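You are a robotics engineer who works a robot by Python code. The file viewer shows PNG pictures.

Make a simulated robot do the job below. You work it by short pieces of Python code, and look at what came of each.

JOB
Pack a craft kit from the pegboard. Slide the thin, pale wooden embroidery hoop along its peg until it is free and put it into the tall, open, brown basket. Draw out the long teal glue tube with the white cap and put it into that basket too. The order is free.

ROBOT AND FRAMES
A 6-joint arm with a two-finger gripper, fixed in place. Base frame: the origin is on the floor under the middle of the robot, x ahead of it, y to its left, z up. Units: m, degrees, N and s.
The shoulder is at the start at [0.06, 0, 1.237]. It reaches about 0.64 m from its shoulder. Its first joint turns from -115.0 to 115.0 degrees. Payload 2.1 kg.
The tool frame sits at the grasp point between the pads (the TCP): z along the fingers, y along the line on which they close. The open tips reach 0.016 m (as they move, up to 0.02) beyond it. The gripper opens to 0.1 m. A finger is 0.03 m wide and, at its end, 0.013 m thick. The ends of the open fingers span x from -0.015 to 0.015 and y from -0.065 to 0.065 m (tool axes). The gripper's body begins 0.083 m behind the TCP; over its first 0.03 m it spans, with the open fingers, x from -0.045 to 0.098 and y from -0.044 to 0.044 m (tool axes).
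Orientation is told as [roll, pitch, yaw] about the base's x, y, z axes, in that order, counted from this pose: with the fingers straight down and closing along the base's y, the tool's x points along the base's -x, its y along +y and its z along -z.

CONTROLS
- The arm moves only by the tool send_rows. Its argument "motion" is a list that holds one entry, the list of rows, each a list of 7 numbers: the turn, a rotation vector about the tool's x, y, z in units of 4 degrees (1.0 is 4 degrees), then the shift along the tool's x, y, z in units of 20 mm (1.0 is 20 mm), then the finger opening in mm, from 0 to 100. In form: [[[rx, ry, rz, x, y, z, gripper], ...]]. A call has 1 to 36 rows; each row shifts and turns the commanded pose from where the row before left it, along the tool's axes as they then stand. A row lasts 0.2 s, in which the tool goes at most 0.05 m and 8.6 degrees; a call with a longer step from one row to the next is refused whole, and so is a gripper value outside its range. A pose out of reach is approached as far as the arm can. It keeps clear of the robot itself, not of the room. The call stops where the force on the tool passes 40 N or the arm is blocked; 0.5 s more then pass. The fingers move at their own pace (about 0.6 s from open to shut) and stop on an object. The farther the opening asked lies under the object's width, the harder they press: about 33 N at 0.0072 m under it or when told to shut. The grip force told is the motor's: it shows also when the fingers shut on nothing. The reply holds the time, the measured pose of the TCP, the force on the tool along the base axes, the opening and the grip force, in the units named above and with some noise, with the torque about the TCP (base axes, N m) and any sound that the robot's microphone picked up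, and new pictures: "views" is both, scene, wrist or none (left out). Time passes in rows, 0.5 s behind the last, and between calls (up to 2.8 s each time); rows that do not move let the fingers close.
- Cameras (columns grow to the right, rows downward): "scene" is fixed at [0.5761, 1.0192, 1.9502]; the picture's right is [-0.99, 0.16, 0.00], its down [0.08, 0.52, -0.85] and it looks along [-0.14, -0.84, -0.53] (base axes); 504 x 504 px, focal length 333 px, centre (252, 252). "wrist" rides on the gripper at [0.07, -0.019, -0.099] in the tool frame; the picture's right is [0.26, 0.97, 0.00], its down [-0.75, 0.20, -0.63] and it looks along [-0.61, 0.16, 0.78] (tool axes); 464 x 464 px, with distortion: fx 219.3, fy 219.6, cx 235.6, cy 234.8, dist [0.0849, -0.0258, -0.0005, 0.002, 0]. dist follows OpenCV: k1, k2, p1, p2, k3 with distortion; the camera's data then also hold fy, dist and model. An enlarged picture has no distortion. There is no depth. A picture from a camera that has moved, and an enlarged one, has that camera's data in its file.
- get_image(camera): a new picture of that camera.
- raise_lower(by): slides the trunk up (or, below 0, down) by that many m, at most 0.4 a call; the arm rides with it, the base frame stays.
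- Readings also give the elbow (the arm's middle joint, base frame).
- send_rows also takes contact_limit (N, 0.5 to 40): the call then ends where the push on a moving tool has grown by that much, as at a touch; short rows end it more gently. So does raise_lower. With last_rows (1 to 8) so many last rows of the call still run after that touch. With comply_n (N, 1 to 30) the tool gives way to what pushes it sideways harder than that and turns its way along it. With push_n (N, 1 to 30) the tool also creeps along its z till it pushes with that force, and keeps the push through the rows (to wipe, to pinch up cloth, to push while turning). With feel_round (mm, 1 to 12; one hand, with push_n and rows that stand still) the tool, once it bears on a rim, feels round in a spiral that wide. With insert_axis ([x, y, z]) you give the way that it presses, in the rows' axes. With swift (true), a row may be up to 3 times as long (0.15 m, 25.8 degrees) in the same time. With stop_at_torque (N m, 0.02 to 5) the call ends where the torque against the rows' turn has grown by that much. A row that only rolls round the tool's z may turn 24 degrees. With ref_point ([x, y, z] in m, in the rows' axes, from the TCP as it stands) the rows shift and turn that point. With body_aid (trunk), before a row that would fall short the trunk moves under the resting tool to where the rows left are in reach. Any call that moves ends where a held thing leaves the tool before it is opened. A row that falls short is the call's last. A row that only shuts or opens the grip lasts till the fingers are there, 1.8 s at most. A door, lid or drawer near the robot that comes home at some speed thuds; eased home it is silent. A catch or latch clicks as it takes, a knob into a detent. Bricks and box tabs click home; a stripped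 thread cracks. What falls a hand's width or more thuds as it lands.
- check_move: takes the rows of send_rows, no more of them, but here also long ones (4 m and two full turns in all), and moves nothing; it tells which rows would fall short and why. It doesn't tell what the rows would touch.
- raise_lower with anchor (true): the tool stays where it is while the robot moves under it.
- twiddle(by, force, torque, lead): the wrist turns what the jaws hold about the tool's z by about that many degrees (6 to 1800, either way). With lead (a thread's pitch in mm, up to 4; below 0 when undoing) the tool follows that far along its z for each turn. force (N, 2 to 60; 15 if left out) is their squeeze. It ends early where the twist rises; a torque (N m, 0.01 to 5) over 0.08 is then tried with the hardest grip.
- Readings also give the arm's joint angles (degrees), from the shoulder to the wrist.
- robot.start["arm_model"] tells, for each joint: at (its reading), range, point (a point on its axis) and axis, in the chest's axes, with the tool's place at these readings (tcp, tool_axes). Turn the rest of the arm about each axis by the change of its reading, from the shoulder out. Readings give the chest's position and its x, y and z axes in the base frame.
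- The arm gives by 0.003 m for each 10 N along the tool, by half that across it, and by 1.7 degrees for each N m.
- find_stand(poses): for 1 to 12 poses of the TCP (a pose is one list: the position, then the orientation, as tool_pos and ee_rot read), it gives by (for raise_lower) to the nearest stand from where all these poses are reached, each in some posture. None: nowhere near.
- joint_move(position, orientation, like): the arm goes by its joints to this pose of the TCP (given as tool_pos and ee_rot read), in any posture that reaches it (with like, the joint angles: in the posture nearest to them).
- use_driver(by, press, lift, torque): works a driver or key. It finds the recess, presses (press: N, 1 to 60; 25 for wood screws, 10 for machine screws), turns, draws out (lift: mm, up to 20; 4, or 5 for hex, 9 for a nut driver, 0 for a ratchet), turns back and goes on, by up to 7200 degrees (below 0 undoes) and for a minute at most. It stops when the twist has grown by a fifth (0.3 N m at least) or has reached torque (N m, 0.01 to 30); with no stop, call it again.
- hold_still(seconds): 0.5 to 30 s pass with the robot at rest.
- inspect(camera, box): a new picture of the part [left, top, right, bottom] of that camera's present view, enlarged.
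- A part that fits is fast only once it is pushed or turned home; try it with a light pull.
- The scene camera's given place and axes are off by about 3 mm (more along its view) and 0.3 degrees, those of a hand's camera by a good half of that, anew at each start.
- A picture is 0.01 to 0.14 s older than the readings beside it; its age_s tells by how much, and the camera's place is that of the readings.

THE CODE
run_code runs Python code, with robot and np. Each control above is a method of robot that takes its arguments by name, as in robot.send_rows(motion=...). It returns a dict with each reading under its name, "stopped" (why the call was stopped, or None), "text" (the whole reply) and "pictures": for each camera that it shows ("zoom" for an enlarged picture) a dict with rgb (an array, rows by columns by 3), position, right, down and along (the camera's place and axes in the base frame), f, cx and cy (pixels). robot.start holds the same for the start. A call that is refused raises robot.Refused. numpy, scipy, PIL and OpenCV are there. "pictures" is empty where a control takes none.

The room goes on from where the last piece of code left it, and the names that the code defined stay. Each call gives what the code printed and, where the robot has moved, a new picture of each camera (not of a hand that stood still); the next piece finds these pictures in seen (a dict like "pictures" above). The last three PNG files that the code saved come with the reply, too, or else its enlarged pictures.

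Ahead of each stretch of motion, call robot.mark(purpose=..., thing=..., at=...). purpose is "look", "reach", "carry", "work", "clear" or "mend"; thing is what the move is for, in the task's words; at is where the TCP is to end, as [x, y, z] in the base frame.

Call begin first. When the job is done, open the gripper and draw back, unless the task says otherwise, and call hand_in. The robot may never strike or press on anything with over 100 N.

Request:
begin()

```text
The code runs in /workdir/runs/start0.
t: 0.0
tool_pos: [0.4085, -0.0404, 1.2382]
ee_rot: [0.0, 0.0, 0.0]
wrist_force: [1.0, -0.2, 0.6]
moment: [-0.01, 0.0, -0.01]
grip_width: 0.1001
grip_force: 0.1
joint angles: [6.6, 39.2, 0.0, 38.7, 0.0, 102.1, -6.6]
elbow: [0.2201, -0.0194, 1.3839]
trunk travel left (down, up): [-0.872, 0.118]
chest position: [-0.0004, 0.0013, 1.2371]
chest axes: [[1.0, 0.0, 0.0], [0.0, 1.0, -0.0001], [0.0, 0.0001, 1.0]]
at 0 s; pictures: scene, wrist
```

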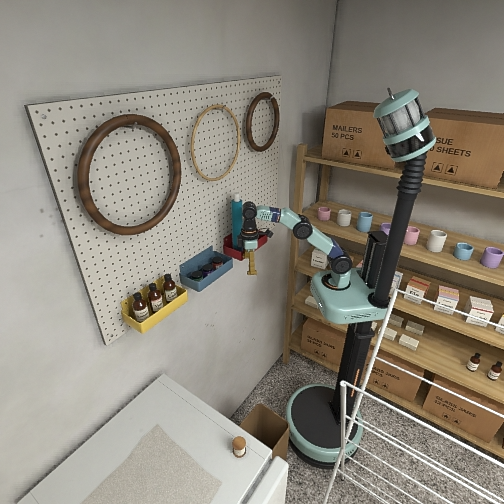

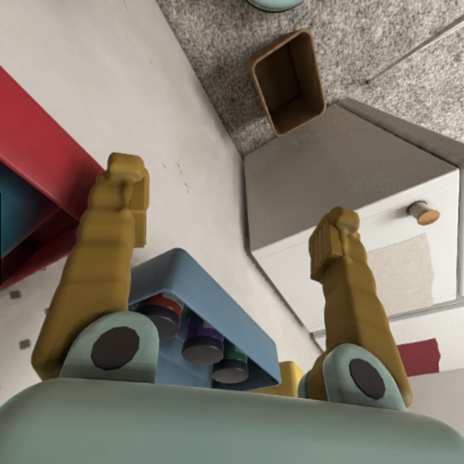

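```python
import numpy as np, json
from PIL import Image
print(robot.start.keys())
for k,v in robot.start.items():
    if k!='pictures': print(k, v)
for c,p in robot.start['pictures'].items():
    print(c, {k:(v if k!='rgb' else v.shape) for k,v in p.items()})
def save(p,name,s=1):
    im=Image.fromarray(np.asarray(p['rgb']).astype(np.uint8))
    if s!=1: im=im.resize((im.width*s,im.height*s),Image.LANCZOS)
    im.save(name)
z1=robot.inspect(camera='scene',box=[170,70,300,200])
z2=robot.inspect(camera='scene',box=[190,170,310,290])
z3=robot.inspect(camera='scene',box=[210,370,340,500])
for z in (z1,z2,z3):
    print({k:(v if k!='rgb' else v.shape) for k,v in z['pictures']['zoom'].items()})
```

```text
dict_keys(['stopped', 'text', 't', 'tool_pos', 'ee_rot', 'wrist_force', 'moment', 'grip_width', 'grip_force', 'joint angles', 'elbow', 'trunk travel left (down, up)', 'chest position', 'chest axes', 'pictures', 'arm_model'])
stopped None
text t: 0.0
tool_pos: [0.4085, -0.0404, 1.2382]
ee_rot: [0.0, 0.0, 0.0]
wrist_force: [1.0, -0.2, 0.6]
moment: [-0.01, 0.0, -0.01]
grip_width: 0.1001
grip_force: 0.1
joint angles: [6.6, 39.2, 0.0, 38.7, 0.0, 102.1, -6.6]
elbow: [0.2201, -0.0194, 1.3839]
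trunk travel left (down, up): [-0.872, 0.118]
chest position: [-0.0004, 0.0013, 1.2371]
chest axes: [[1.0, 0.0, 0.0], [0.0, 1.0, -0.0001], [0.0, 0.0001, 1.0]]
t 0.0
tool_pos [0.4085, -0.0404, 1.2382]
ee_rot [0.0, 0.0, 0.0]
wrist_force [1.0, -0.2, 0.6]
moment [-0.01, 0.0, -0.01]
grip_width 0.1001
grip_force 0.1
joint angles [6.6, 39.2, 0.0, 38.7, 0.0, 102.1, -6.6]
elbow [0.2201, -0.0194, 1.3839]
trunk travel left (down, up) [-0.872, 0.118]
chest position [-0.0004, 0.0013, 1.2371]
chest axes [[1.0, 0.0, 0.0], [0.0, 1.0, -0.0001], [0.0, 0.0001, 1.0]]
arm_model {'at': [6.55, 39.23, 0.0, 38.71, -0.01, 102.05, -6.55], 'range': [[-112.0, 112.0], [-18.0, 155.0], [0.0, 0.0], [2.0, 147.0], [-164.0, 164.0], [-115.0, 115.0], [-172.0, 172.0]], 'point': [[0.06, -0.0002, -0.1], [0.0599, -0.0002, 0.0], [0.1011, -0.0049, 0.0508], [0.2203, -0.0186, 0.1502], [0.2767, -0.0251, 0.1931], [0.4099, -0.0404, 0.2217], [0.4099, -0.0404, 0.1517]], 'axis': [[0.0, 0.0001, -1.0], [0.1141, 0.9935, 0.0002], [0.0, 0.0, 0.0], [0.1141, 0.9935, 0.0002], [0.9715, -0.1117, 0.209], [0.1142, 0.9935, 0.0001], [0.0001, 0.0, -1.0]], 'slides': [False, False, False, False, False, False, False], 'tcp': [0.4099, -0.0404, 0.0017], 'tool_axes': [[-1.0, 0.0, -0.0001], [0.0, 1.0, 0.0], [0.0001, 0.0, -1.0]]}
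scene {'position': array([0.5761, 1.0192, 1.9502]), 'right': array([-0.9872,  0.1596,  0.    ]), 'down': array([ 0.084 ,  0.5199, -0.8501]), 'along': array([-0.1356, -0.8392, -0.5267]), 'f': 333.1, 'cx': 252.0, 'cy': 252.0, 'age_s': 0.086, 'rgb': (504, 504, 3)}
wrist {'position': array([ 0.3399, -0.0595,  1.3383]), 'right': array([-2.578e-01,  9.662e-01, -2.000e-04]), 'down': array([0.7506, 0.2004, 0.6296]), 'along': array([ 0.6083,  0.1622, -0.777 ]), 'f': 219.3, 'cx': 235.6, 'cy': 234.8, 'fy': 219.6, 'dist': array([ 0.0849, -0.0258, -0.0005,  0.002 ,  0.    ]), 'model': 'radial', 'age_s': 0.019, 'rgb': (464, 464, 3)}
{'position': array([0.5761, 1.0192, 1.9502]), 'right': array([-0.9872,  0.1596,  0.    ]), 'down': array([ 0.084 ,  0.5199, -0.8501]), 'along': array([-0.1356, -0.8392, -0.5267]), 'f': 1291.3, 'cx': 317.9, 'cy': 705.6, 'age_s': 0.086, 'rgb': (504, 504, 3)}
{'position': array([0.5761, 1.0192, 1.9502]), 'right': array([-0.9872,  0.1596,  0.    ]), 'down': array([ 0.084 ,  0.5199, -0.8501]), 'along': array([-0.1356, -0.8392, -0.5267]), 'f': 1398.9, 'cx': 260.4, 'cy': 344.4, 'age_s': 0.086, 'rgb': (504, 504, 3)}
{'position': array([0.5761, 1.0192, 1.9502]), 'right': array([-0.9872,  0.1596,  0.    ]), 'down': array([ 0.084 ,  0.5199, -0.8501]), 'along': array([-0.1356, -0.8392, -0.5267]), 'f': 1291.3, 'cx': 162.8, 'cy': -457.5, 'age_s': 0.086, 'rgb': (504, 504, 3)}
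at 0 s; pictures: 002_zoom.png, 003_zoom.png, 004_zoom.png
```

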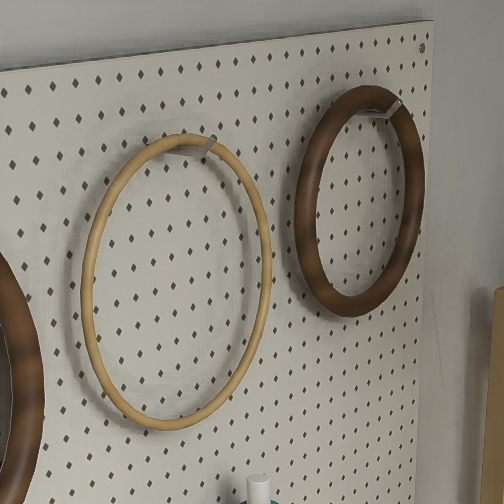

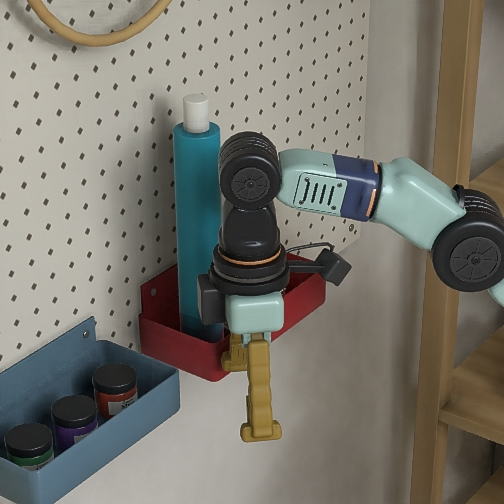

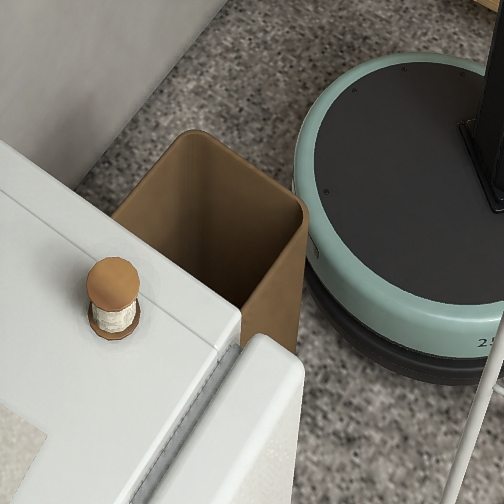

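```python
import cv2
S0=robot.start['pictures']['scene']; W0=robot.start['pictures']['wrist']
def zoom(cam,box):
    return robot.inspect(camera=cam,box=list(box))['pictures']['zoom']
def ray(p,u,v):
    if 'dist' in p and p.get('dist') is not None:
        K=np.array([[p['f'],0,p['cx']],[0,p.get('fy',p['f']),p['cy']],[0,0,1.]])
        x,y=cv2.undistortPoints(np.array([[[u,v]]],float),K,np.array(p['dist'],float))[0,0]
    else:
        x=(u-p['cx'])/p['f']; y=(v-p['cy'])/p.get('fy',p['f'])
    d=np.array(p['along'])+x*np.array(p['right'])+y*np.array(p['down'])
    return np.array(p['position'],float), d/np.linalg.norm(d)
def proj(p,X):
    X=np.atleast_2d(X)-p['position']
    c=np.stack([X@p['right'],X@p['down'],X@p['along']],1)
    if 'dist' in p and p.get('dist') is not None:
        K=np.array([[p['f'],0,p['cx']],[0,p.get('fy',p['f']),p['cy']],[0,0,1.]])
        return cv2.projectPoints(c,np.zeros(3),np.zeros(3),K,np.array(p['dist'],float))[0][:,0]
    return np.stack([p['cx']+p['f']*c[:,0]/c[:,2],p['cy']+p.get('fy',p['f'])*c[:,1]/c[:,2]],1)
def tri(*rays):
    A=np.zeros((3,3));b=np.zeros(3)
    for o,d in rays:
        M=np.eye(3)-np.outer(d,d);A+=M;b+=M@o
    X=np.linalg.solve(A,b)
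    return X,[round(float(np.linalg.norm(np.cross(X-o,d))),4) for o,d in rays]
def hit(r,n,c):
    o,d=r; n=np.array(n,float); return o+d*(c-n@o)/(n@d)
np.set_printoptions(precision=4,suppress=True)
save(S0,'s0.png',2); save(W0,'w0.png',2)
zw=zoom('wrist',[220,0,380,160]); save(zw,'zw.png',2)
print({k:(v if k!='rgb' else v.shape) for k,v in zw.items()})
```

```text
{'position': array([ 0.3399, -0.0595,  1.3383]), 'right': array([-0.2578,  0.9662, -0.0002]), 'down': array([0.7506, 0.2004, 0.6296]), 'along': array([ 0.6083,  0.1622, -0.777 ]), 'f': 659.8, 'cx': 46.5, 'cy': 671.4, 'age_s': 0.019, 'rgb': (464, 464, 3)}
at 0 s; pictures: s0.png, w0.png, zw.png
```

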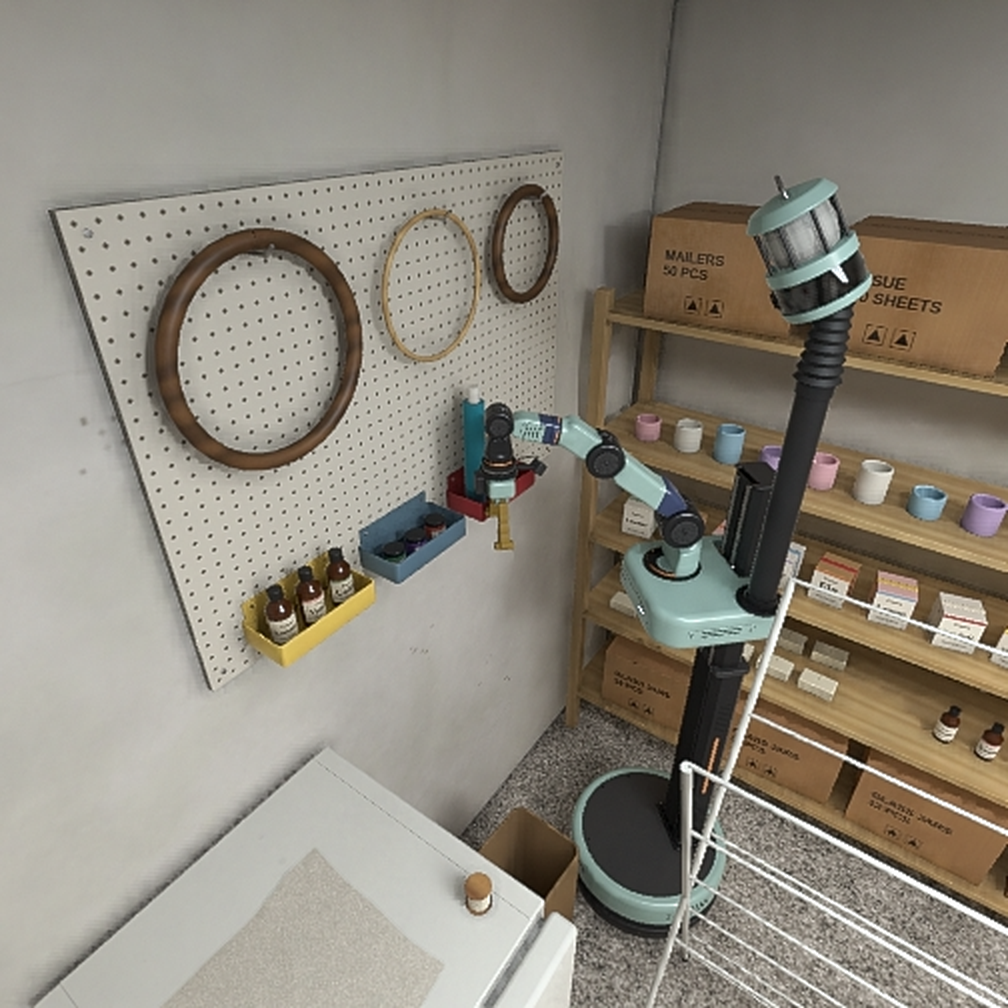

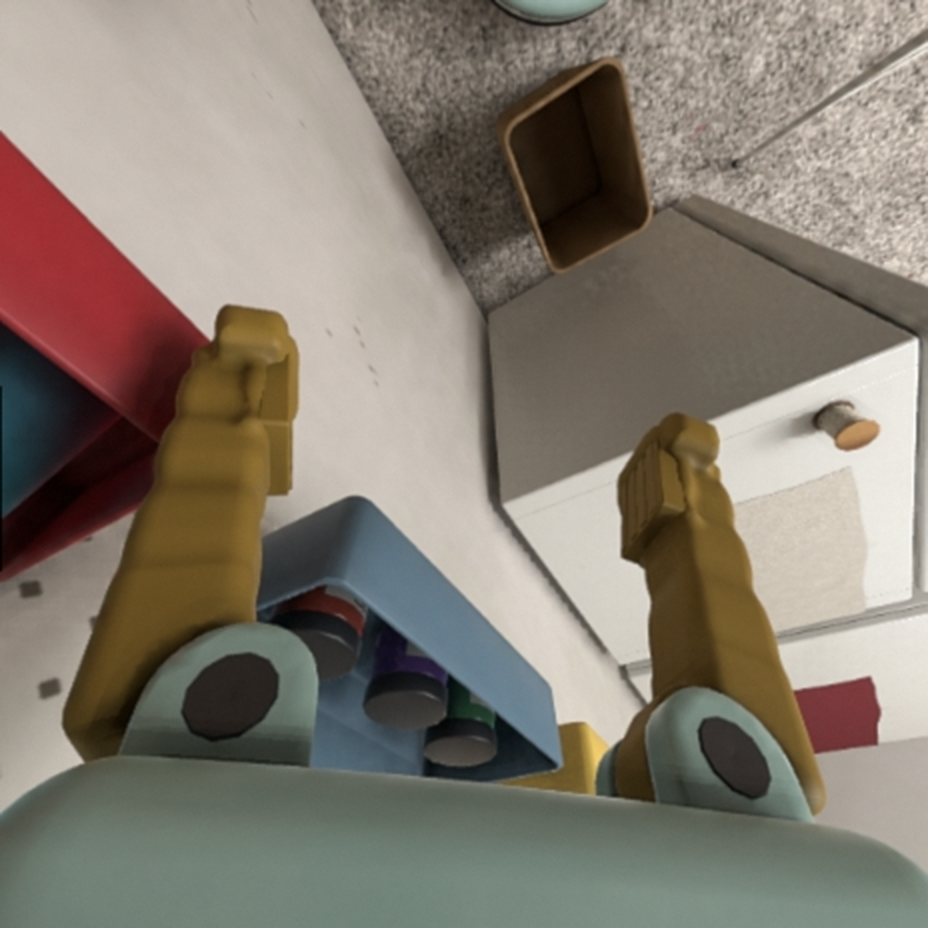

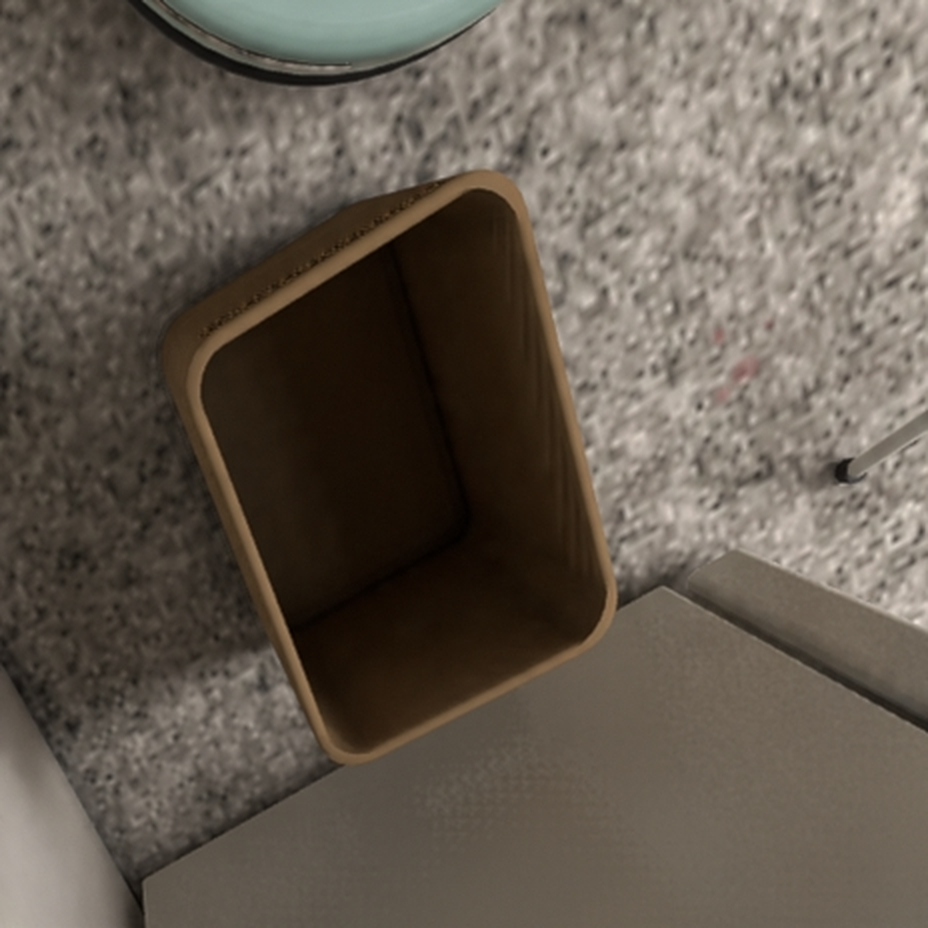

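```python
Z1,Z2,Z3=[z['pictures']['zoom'] for z in (z1,z2,z3)]
for uv in [(315/2,10/2),(487/2,312/2)]:
    print('wall wrist',hit(ray(W0,*uv),[0,0,1],0))
for uv in [(565/2,708/2),(465/2,830/2)]:
    print('wall scene',hit(ray(S0,*uv),[0,0,1],0))
for uv in [(228,2),(78,188)]:
    print('wall scene z',hit(ray(Z3,*uv),[0,0,1],0))
print('bask A',tri(ray(Z3,193,132),ray(zw,200/2,352/2)))
print('bask B',tri(ray(Z3,305,210),ray(zw,500/2,182/2)))
print('spool',tri(ray(Z3,113,283),ray(W0,857/2,435/2)))
print('blue corner top',tri(ray(Z2,178,373),ray(W0,338/2,581/2)))
print('blue corner bot',tri(ray(Z2,178,410),ray(W0,357/2,497/2)))
print('jar red',tri(ray(Z2,115,377),ray(W0,315/2,652/2)))
print('jar purple',tri(ray(Z2,74,408),ray(W0,404/2,708/2)))
print('jar green',tri(ray(Z2,28,438),ray(W0,460/2,750/2)))
print('washer corner',tri(ray(S0,325/2,748/2),ray(W0,501/2,502/2)))
za=zoom('scene',[175,90,259,174]); save(za,'za.png',2)
zb=zoom('scene',[200,185,284,269]); save(zb,'zb.png',2)
zc=zoom('scene',[203,92,235,124]); save(zc,'zc.png',2)
```

```text
wall wrist [ 0.2974 -0.4057  0.    ]
wall wrist [0.7851 0.1081 0.    ]
wall scene [ 0.0798 -0.6296  0.    ]
wall scene [ 0.5002 -0.2099  0.    ]
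wall scene z [ 0.2103 -0.5005  0.    ]
wall scene z [ 0.5171 -0.1894  0.    ]
bask A (array([0.3649, 0.0067, 0.3994]), [0.0073, 0.0073])
bask B (array([0.252 , 0.1379, 0.4098]), [0.0038, 0.0038])
spool (array([0.5226, 0.4516, 0.8969]), [0.0024, 0.0024])
blue corner top (array([ 0.4773, -0.0719,  1.2414]), [0.0003, 0.0003])
blue corner bot (array([ 0.4781, -0.0743,  1.1979]), [0.0007, 0.0007])
jar red (array([ 0.5353, -0.0783,  1.238 ]), [0.0011, 0.0011])
jar purple (array([ 0.5755, -0.0321,  1.2392]), [0.0007, 0.0007])
jar green (array([0.6174, 0.0076, 1.2394]), [0.0002, 0.0002])
washer corner (array([0.7858, 0.1052, 0.839 ]), [0.0036, 0.0036])
at 0 s; pictures: za.png, zb.png, zc.png
```

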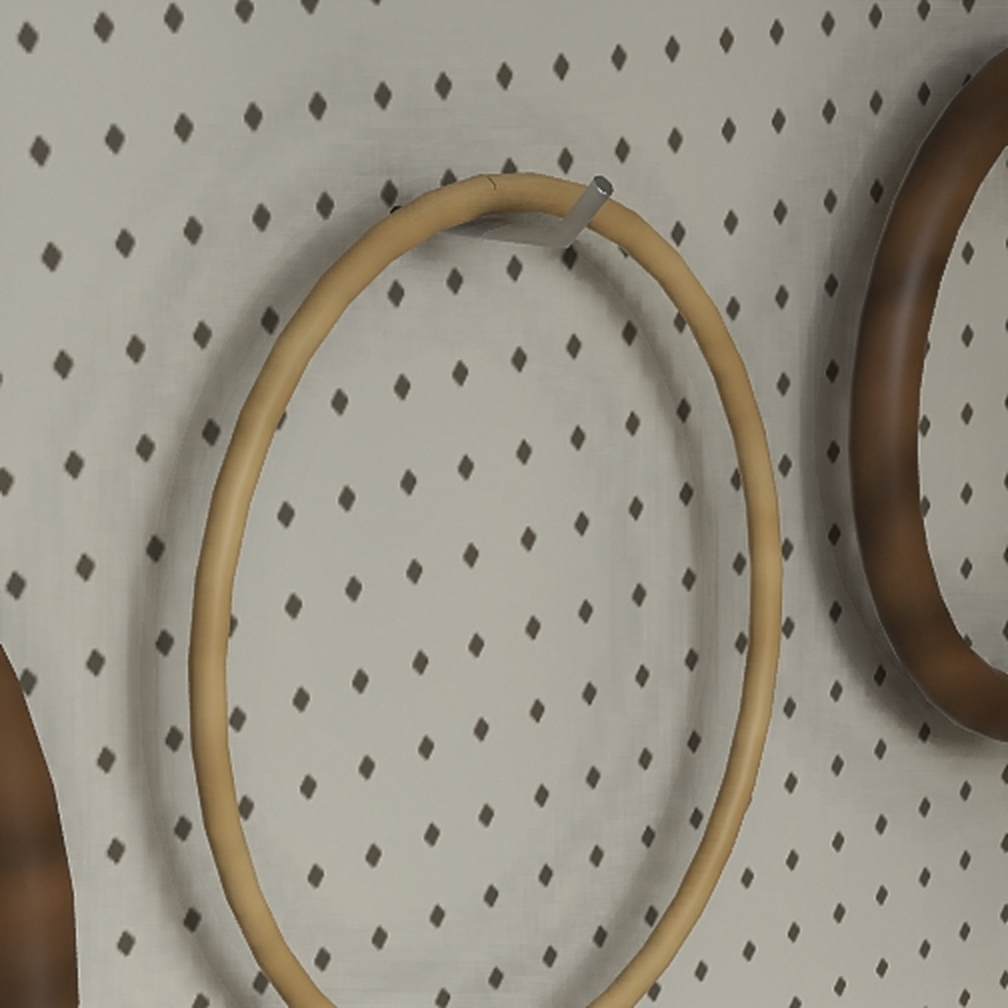

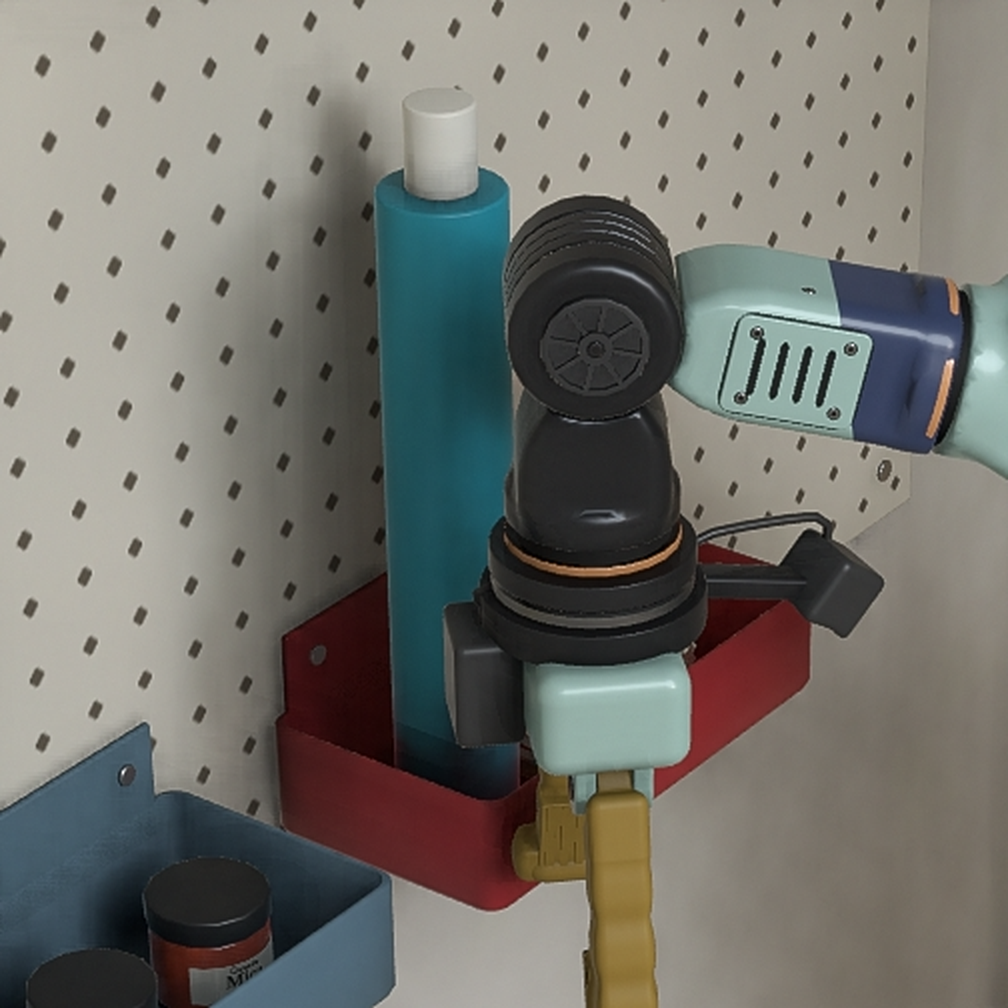

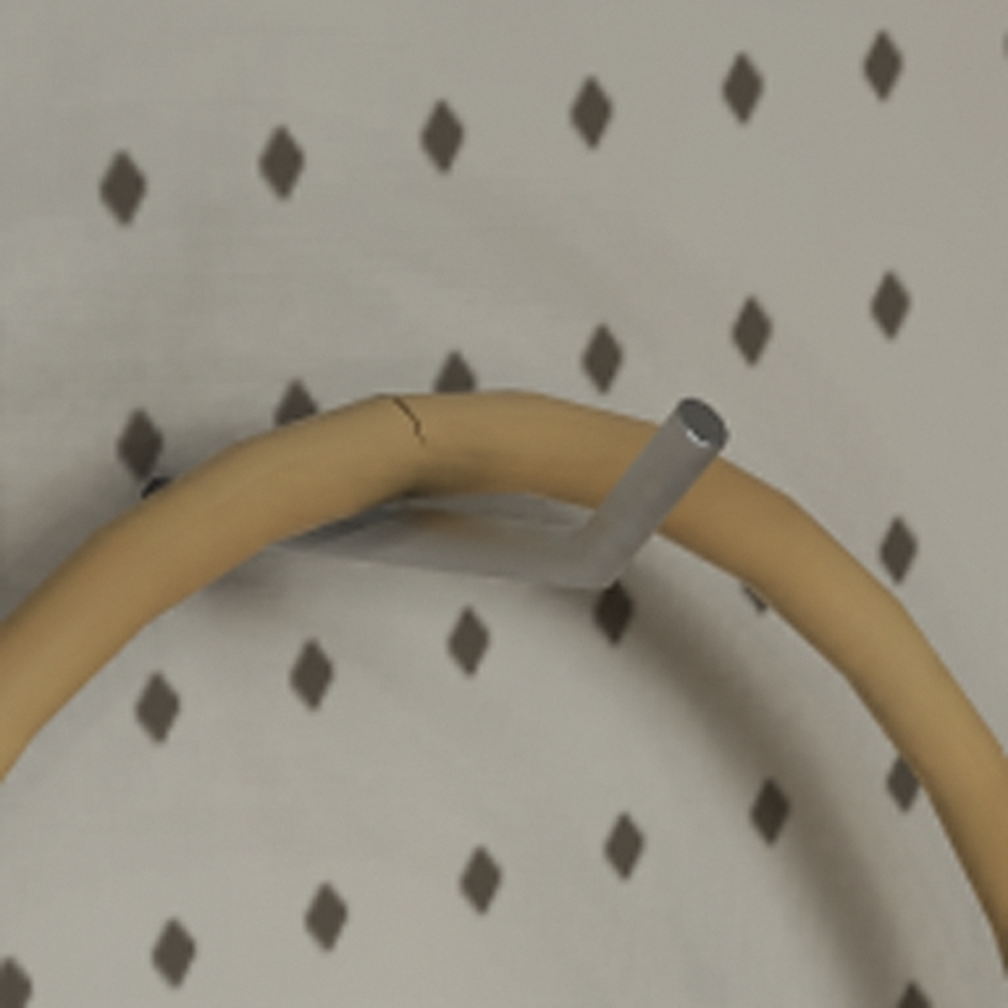

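```python
from scipy import ndimage as ndi, optimize as opt
def holes(p):
    g=np.asarray(p['rgb']).astype(float).mean(2)
    bg=ndi.median_filter(g,31)
    m=(g<0.66*bg)&(bg>110)
    lab,n=ndi.label(m); out=[]
    for i,sl in enumerate(ndi.find_objects(lab),1):
        mm=lab[sl]==i; a=mm.sum(); h,w=mm.shape
        if 12<a<260 and h<24 and w<20 and a>0.4*h*w and sl[0].start>0 and sl[1].start>0 and sl[0].stop<504 and sl[1].stop<504:
            sl2=tuple(slice(max(s.start-3,0),s.stop+3) for s in sl)
            ring=g[sl2][lab[sl2]!=i]
            if np.percentile(ring,5)<0.66*np.median(ring): continue
            yy,xx=np.nonzero(mm); out.append((xx.mean()+sl[1].start,yy.mean()+sl[0].start))
    return np.array(out)
H=[]
tiles=[[30,100,130,200],[100,130,184,214],[175,90,259,174],[170,170,254,254],[90,200,190,300],[200,185,284,269]]
for b in tiles:
    z=zoom('scene',b); h=holes(z); print(b,len(h))
    H+= [ray(z,u+0.5,v+0.5)[1] for u,v in h]
H=np.array(H); C=S0['position']
def plane_pts(th,d):
    n=np.array([np.sin(th),-np.cos(th),0]); t=np.array([np.cos(th),np.sin(th),0])
    X=C+H*((d-n@C)/(H@n))[:,None]
    return X@t,X[:,2]
best=[]
for th in np.arange(42,49,0.1):
    a,z=plane_pts(np.radians(th),0.49)
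    ps=np.arange(0.02,0.036,0.00003)
    sa=np.abs(np.exp(2j*np.pi*a[None]/ps[:,None]).mean(1)); sz=np.abs(np.exp(2j*np.pi*z[None]/ps[:,None]).mean(1))
    best.append((sa.max()+sz.max(),th,ps[sa.argmax()],ps[sz.argmax()],sa.max(),sz.max()))
best.sort(reverse=True)
for b in best[:6]: print(np.round(b,5))
```

```text
[30, 100, 130, 200] 62
[100, 130, 184, 214] 80
[175, 90, 259, 174] 153
[170, 170, 254, 254] 160
[90, 200, 190, 300] 145
[200, 185, 284, 269] 114
[ 1.9773 45.2     0.0249  0.0249  0.9892  0.9882]
[ 1.9768 45.3     0.0249  0.0248  0.9879  0.9889]
[ 1.9734 45.1     0.0249  0.0249  0.9891  0.9842]
[ 1.9715 45.4     0.0249  0.0248  0.9861  0.9854]
[ 1.9639 45.      0.0248  0.0249  0.9877  0.9761]
[ 1.9618 45.5     0.0249  0.0248  0.9832  0.9786]
at 0 s; pictures: 012_zoom.png, 013_zoom.png, 014_zoom.png
```

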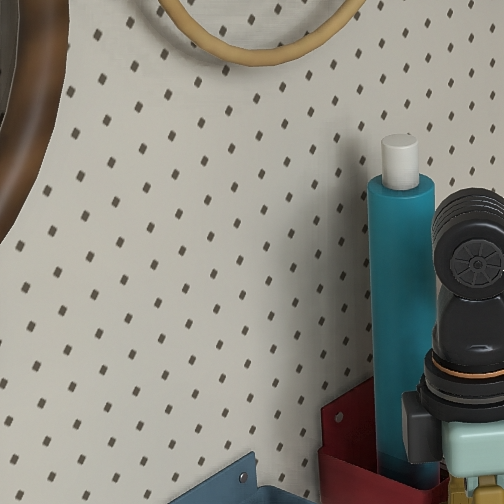

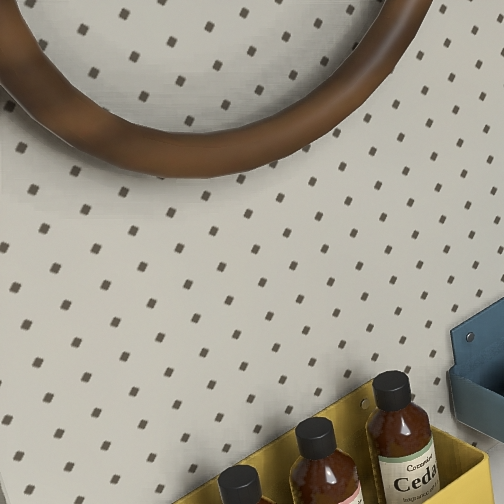

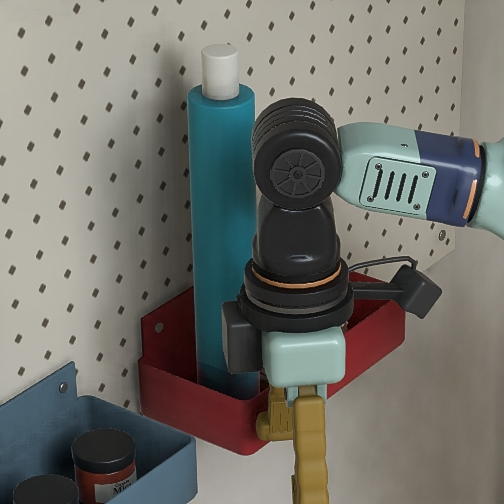

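```python
th=np.radians(45.23)
N=np.array([np.sin(th),-np.cos(th),0]); T=np.array([np.cos(th),np.sin(th),0]); UP=np.array([0,0,1.])
RW=np.stack([N,T,UP],1)
toW=lambda X: np.asarray(X)@RW
toB=lambda X: np.asarray(X)@RW.T
for nm,X in dict(tcp=[0.4085,-0.0404,1.2382],blue_top=[0.4773,-0.0719,1.2414],jarR=[0.5353,-0.0783,1.238],jarP=[0.5755,-0.0321,1.2392],jarG=[0.6174,0.0076,1.2394],washer=[0.7858,0.1052,0.839],bA=[0.3649,0.0067,0.3994],bB=[0.252,0.1379,0.4098],spool=[0.5226,0.4516,0.8969],cam=C,sh=[0.06,0,1.237]).items(): print(nm,toW(X))
zw2=zoom('wrist',[0,130,180,310]); save(zw2,'zw2.png',2)
zw3=zoom('wrist',[0,250,120,370]); save(zw3,'zw3.png',2)
zw4=zoom('wrist',[120,230,310,420]); save(zw4,'zw4.png',2)
for d in [0.48,0.485,0.49,0.495,0.5]:
    a,z=plane_pts(th,d); ps=np.arange(0.02,0.036,0.00001)
    sa=np.exp(2j*np.pi*a[None]/ps[:,None]).mean(1); sz=np.exp(2j*np.pi*z[None]/ps[:,None]).mean(1)
    ia,iz=np.abs(sa).argmax(),np.abs(sz).argmax()
    pa,pz=ps[ia],ps[iz]; a0=np.angle(sa[ia])/2/np.pi*pa; z0=np.angle(sz[iz])/2/np.pi*pz
    out=[]
    for uv in [(30/2,588/2),(50/2,688/2)]:
        X=toW(hit(ray(W0,*uv),N,d)); out.append((X[1:], round(((X[1]-a0)/pa+.5)%1-.5,2), round(((X[2]-z0)/pz+.5)%1-.5,2)))
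    print(d,pa,pz,out)
```

```text
tcp [0.3185 0.259  1.2382]
blue_top [0.3895 0.2851 1.2414]
jarR [0.4352 0.3214 1.238 ]
jarP [0.4312 0.3825 1.2392]
jarG [0.433  0.4402 1.2394]
washer [0.4838 0.6281 0.839 ]
bA [0.2543 0.2617 0.3994]
bB [0.0818 0.2754 0.4098]
spool [0.053  0.6887 0.8969]
cam [-0.3088  1.1293  1.9502]
sh [0.0426 0.0423 1.237 ]
0.48 0.024579999999999814 0.024529999999999816 [(array([0.2341, 1.2409]), np.float64(0.43), np.float64(-0.17)), (array([0.2583, 1.265 ]), np.float64(0.42), np.float64(-0.19))]
0.485 0.024729999999999808 0.02468999999999981 [(array([0.235 , 1.2384]), np.float64(-0.3), np.float64(-0.09)), (array([0.2598, 1.2631]), np.float64(-0.3), np.float64(-0.09))]
0.49 0.0248899999999998 0.024839999999999803 [(array([0.2359, 1.2359]), np.float64(-0.04), np.float64(-0.01)), (array([0.2614, 1.2612]), np.float64(-0.02), np.float64(0.01))]
0.495 0.025049999999999795 0.024999999999999797 [(array([0.2369, 1.2335]), np.float64(0.22), np.float64(0.07)), (array([0.2629, 1.2594]), np.float64(0.26), np.float64(0.11))]
0.5 0.02519999999999979 0.02514999999999979 [(array([0.2378, 1.231 ]), np.float64(0.48), np.float64(0.15)), (array([0.2645, 1.2575]), np.float64(-0.46), np.float64(0.2))]
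at 0 s; pictures: zw2.png, zw3.png, zw4.png
```

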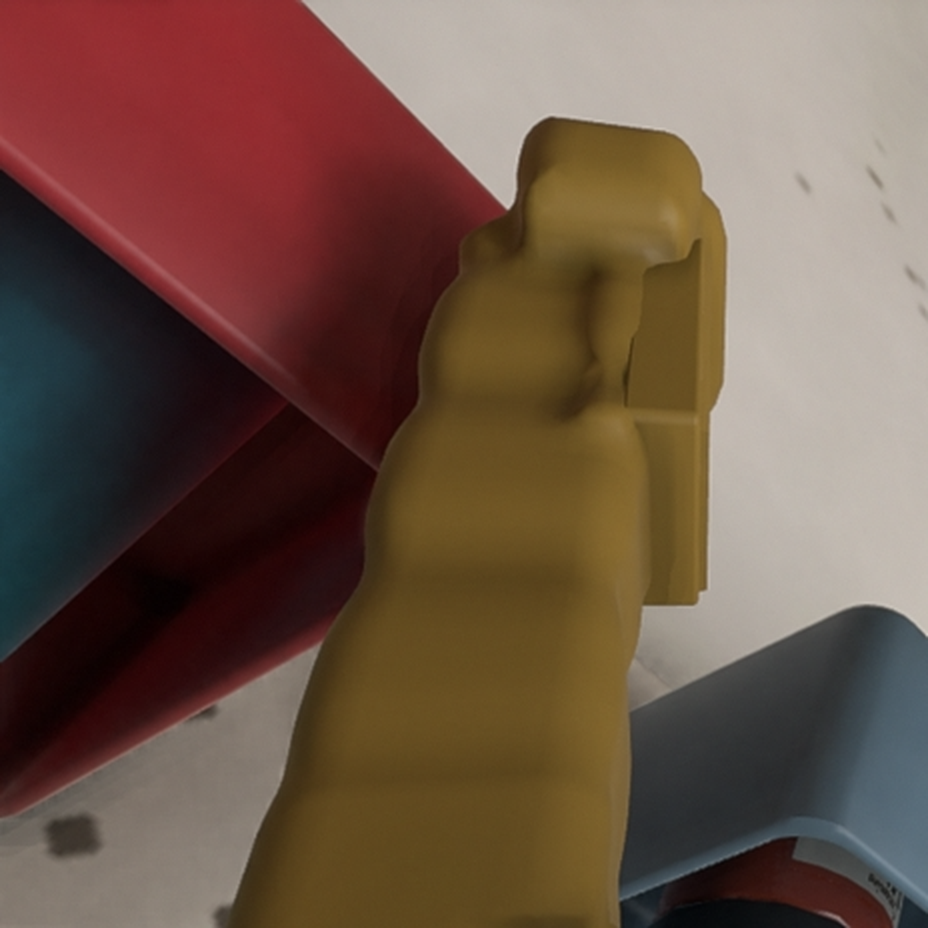

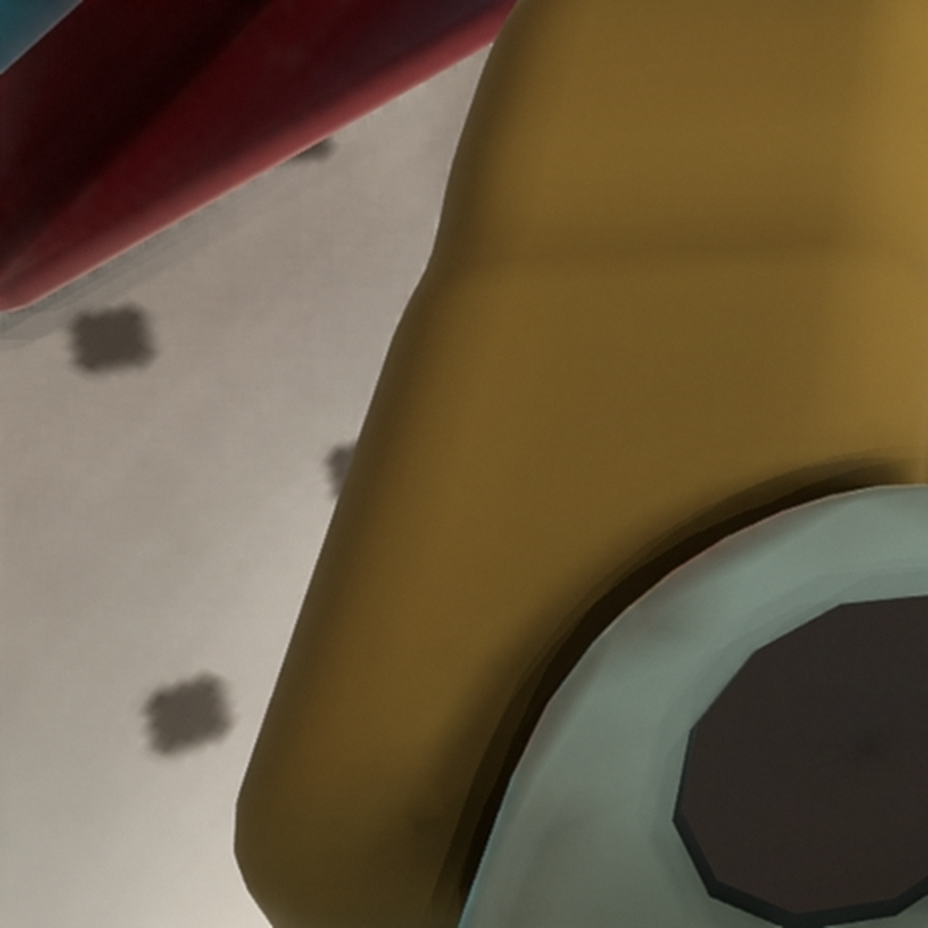

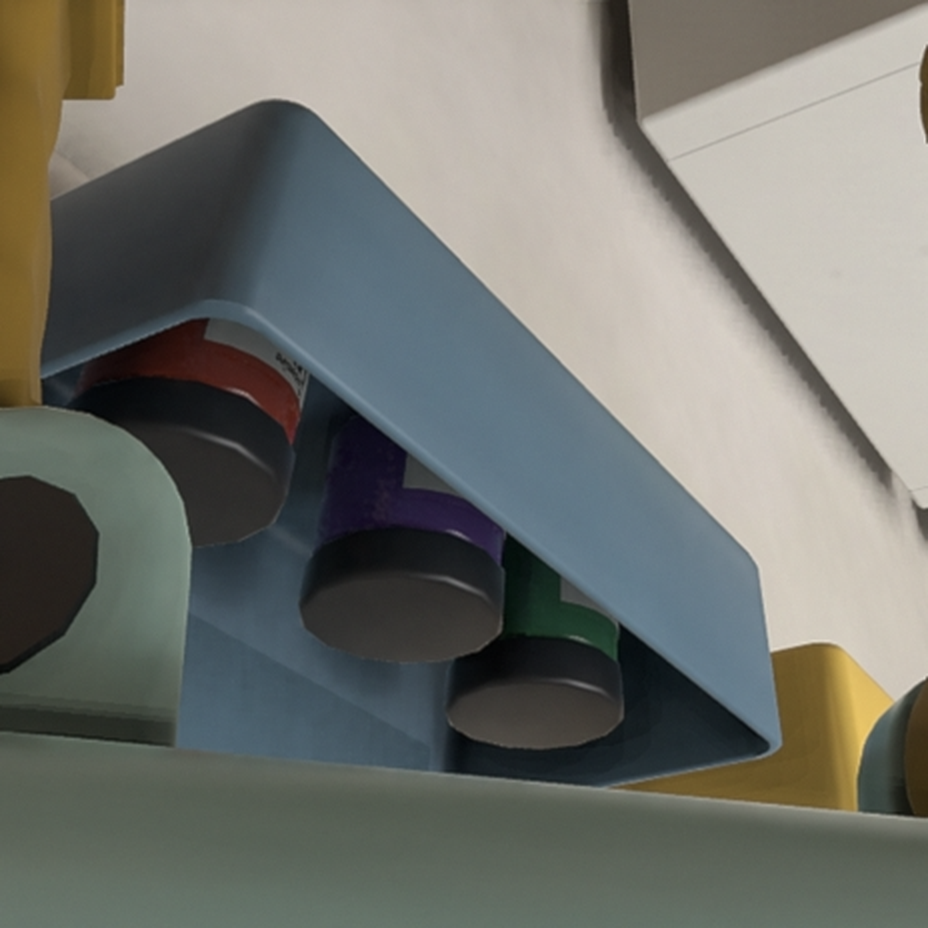

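```python
DB=0.491
zh=zoom('scene',[170,95,265,190]); save(zh,'zh.png',2)
rgb=np.asarray(zh['rgb']).astype(float)
m=(rgb[...,0]-rgb[...,2]>42)&(rgb[...,0]>95)
lab,n=ndi.label(ndi.binary_closing(m,iterations=1)); sz=ndi.sum(m,lab,range(1,n+1)); print(sorted(sz)[-4:])
m=lab==(1+np.argmax(sz))
yy,xx=np.nonzero(m)
D=np.array([ray(zh,u+.5,v+.5)[1] for u,v in zip(xx,yy)])
for dh in [0.48,0.47,0.46,0.45,0.44]:
    X=toW(C+D*((dh-N@C)/(D@N))[:,None])
    r=opt.least_squares(lambda p:np.hypot(X[:,1]-p[0],X[:,2]-p[1])-p[2],[0.25,1.6,0.1])
    print(dh,r.x,np.std(r.fun))
for uv in [(155,490),(165,510),(175,520)]:
    root=toW(hit(ray(zc,uv[0]/2,uv[1]/2),N,DB)); print('root',root)
    for nm,w in dict(mid=(420,535),bend=(592,562),tip=(703,425),hooptop=(425,440)).items():
        print('   ',nm,toW(hit(ray(zc,w[0]/2,w[1]/2),T,root[1])))
# tube
for d in [0.45,0.44,0.43,0.42]:
    print(d,'cap top',toW(hit(ray(zb,440/2,102/2),N,d)),'shoulder',toW(hit(ray(zb,442/2,190/2),N,d)),'low',toW(hit(ray(zb,458/2,770/2),N,d)))
    X=hit(ray(zb,442/2,190/2),N,d); print('  dia',(510-375)/2/zb['f']*((X-C)@zb['along']),'cap',(477-403)/2/zb['f']*((X-C)@zb['along']))
print('red bin back-left top',toW(hit(ray(zb,280/2,718/2),N,DB)),'bottom',toW(hit(ray(zb,282/2,828/2),N,DB)), 'back top',toW(hit(ray(zb,283/2,636/2),N,DB)))
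a_=toW(hit(ray(zb,280/2,718/2),N,DB))
print('front-left top',toW(hit(ray(zb,497/2,803/2),UP,a_[2])),'front right',toW(hit(ray(zb,810/2,610/2),UP,a_[2])))
```

```text
[np.float64(410.0), np.float64(460.0), np.float64(556.0), np.float64(14412.0)]
0.48 [0.2343 1.6571 0.1231] 0.003536590068916433
0.47 [0.2456 1.6608 0.1216] 0.0034917543330951926
0.46 [0.257  1.6646 0.12  ] 0.003446918597273952
0.45 [0.2683 1.6683 0.1184] 0.0034020828614527115
0.44 [0.2796 1.672  0.1169] 0.0033572471256314716
root [0.491  0.2592 1.7783]
    mid [0.4549 0.2592 1.7771]
    bend [0.4321 0.2592 1.7766]
    tip [0.4169 0.2592 1.7906]
    hooptop [0.4536 0.2592 1.7862]
root [0.491  0.2578 1.7762]
    mid [0.4561 0.2578 1.7769]
    bend [0.4333 0.2578 1.7763]
    tip [0.418  0.2578 1.7904]
    hooptop [0.4548 0.2578 1.7859]
root [0.491  0.2564 1.7751]
    mid [0.4574 0.2564 1.7766]
    bend [0.4345 0.2564 1.776 ]
    tip [0.4192 0.2564 1.7901]
    hooptop [0.456  0.2564 1.7857]
0.45 cap top [0.45   0.1715 1.4615] shoulder [0.45   0.1717 1.431 ] low [0.45   0.171  1.2081]
  dia 0.04427568632241818 cap 0.024269635465621817
0.44 cap top [0.44   0.1841 1.468 ] shoulder [0.44   0.1843 1.4378] low [0.44   0.1837 1.2179]
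  dia 0.043692181141592464 cap 0.023949788181317353
0.43 cap top [0.43   0.1968 1.4744] shoulder [0.43   0.1969 1.4447] low [0.43   0.1963 1.2276]
  dia 0.04310867596076675 cap 0.02362994089701289
0.42 cap top [0.42   0.2094 1.4809] shoulder [0.42   0.2095 1.4515] low [0.42   0.2089 1.2374]
  dia 0.042525170779941036 cap 0.023310093612708423
red bin back-left top [0.491  0.2188 1.2385] bottom [0.491  0.2208 1.194 ] back top [0.491  0.215  1.2697]
front-left top [0.395  0.2197 1.2385] front right [0.3829 0.0456 1.2385]
at 0 s; pictures: zh.png
```

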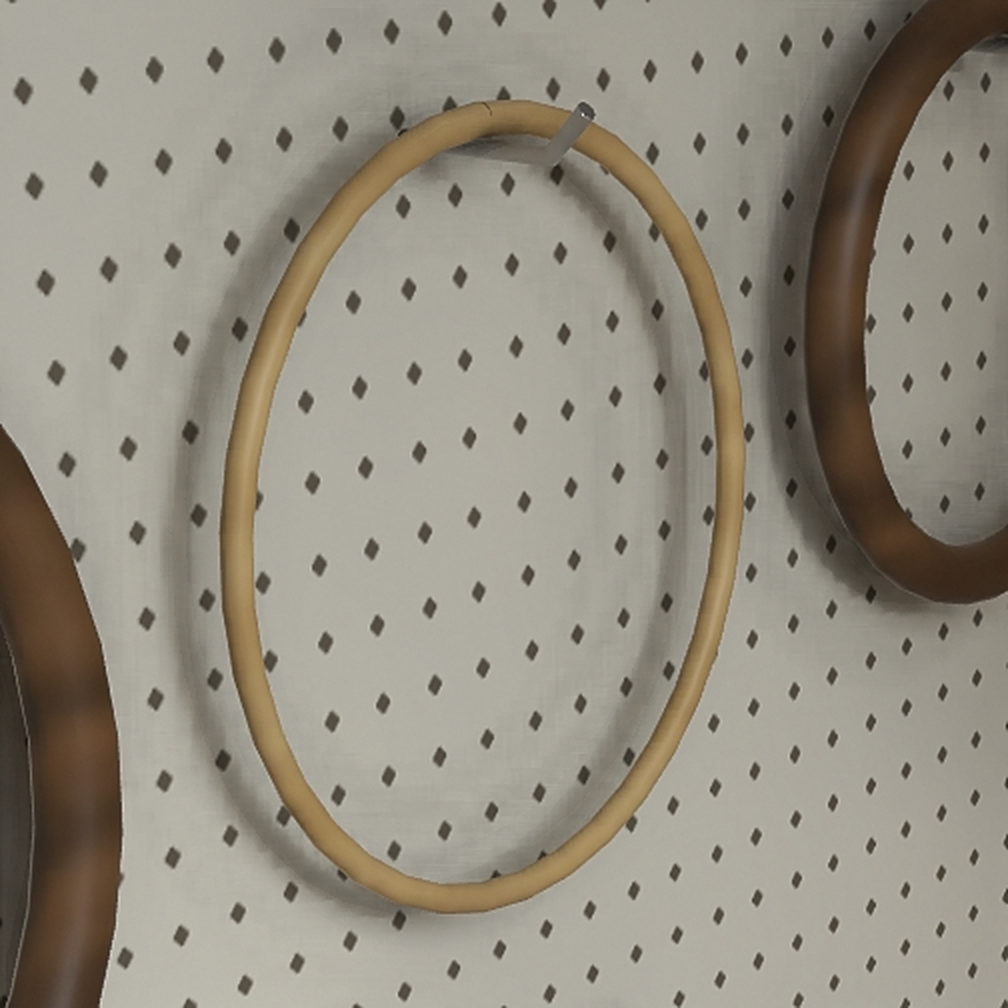

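```python
zk=zoom('scene',[225,395,305,475]); save(zk,'zk.png',2)
zw=zoom('wrist',[240,20,340,140]); save(zw,'zw.png',2)
print(zw['rgb'].shape)
print('rack foot',toW(hit(ray(W0,735/2,163/2),UP,0)))
print('washer foot',toW(hit(ray(W0,672/2,209/2),UP,0.0)),toW(hit(ray(W0,487/2,320/2),UP,0.0)))
zr=zoom('scene',[290,220,430,360]); save(zr,'zr.png',2)
```

```text
(464, 464, 3)
rack foot [-0.2032  0.6301  0.    ]
washer foot [-0.0529  0.6475  0.    ] [0.4928 0.6506 0.    ]
at 0 s; pictures: zk.png, zw.png, zr.png
```

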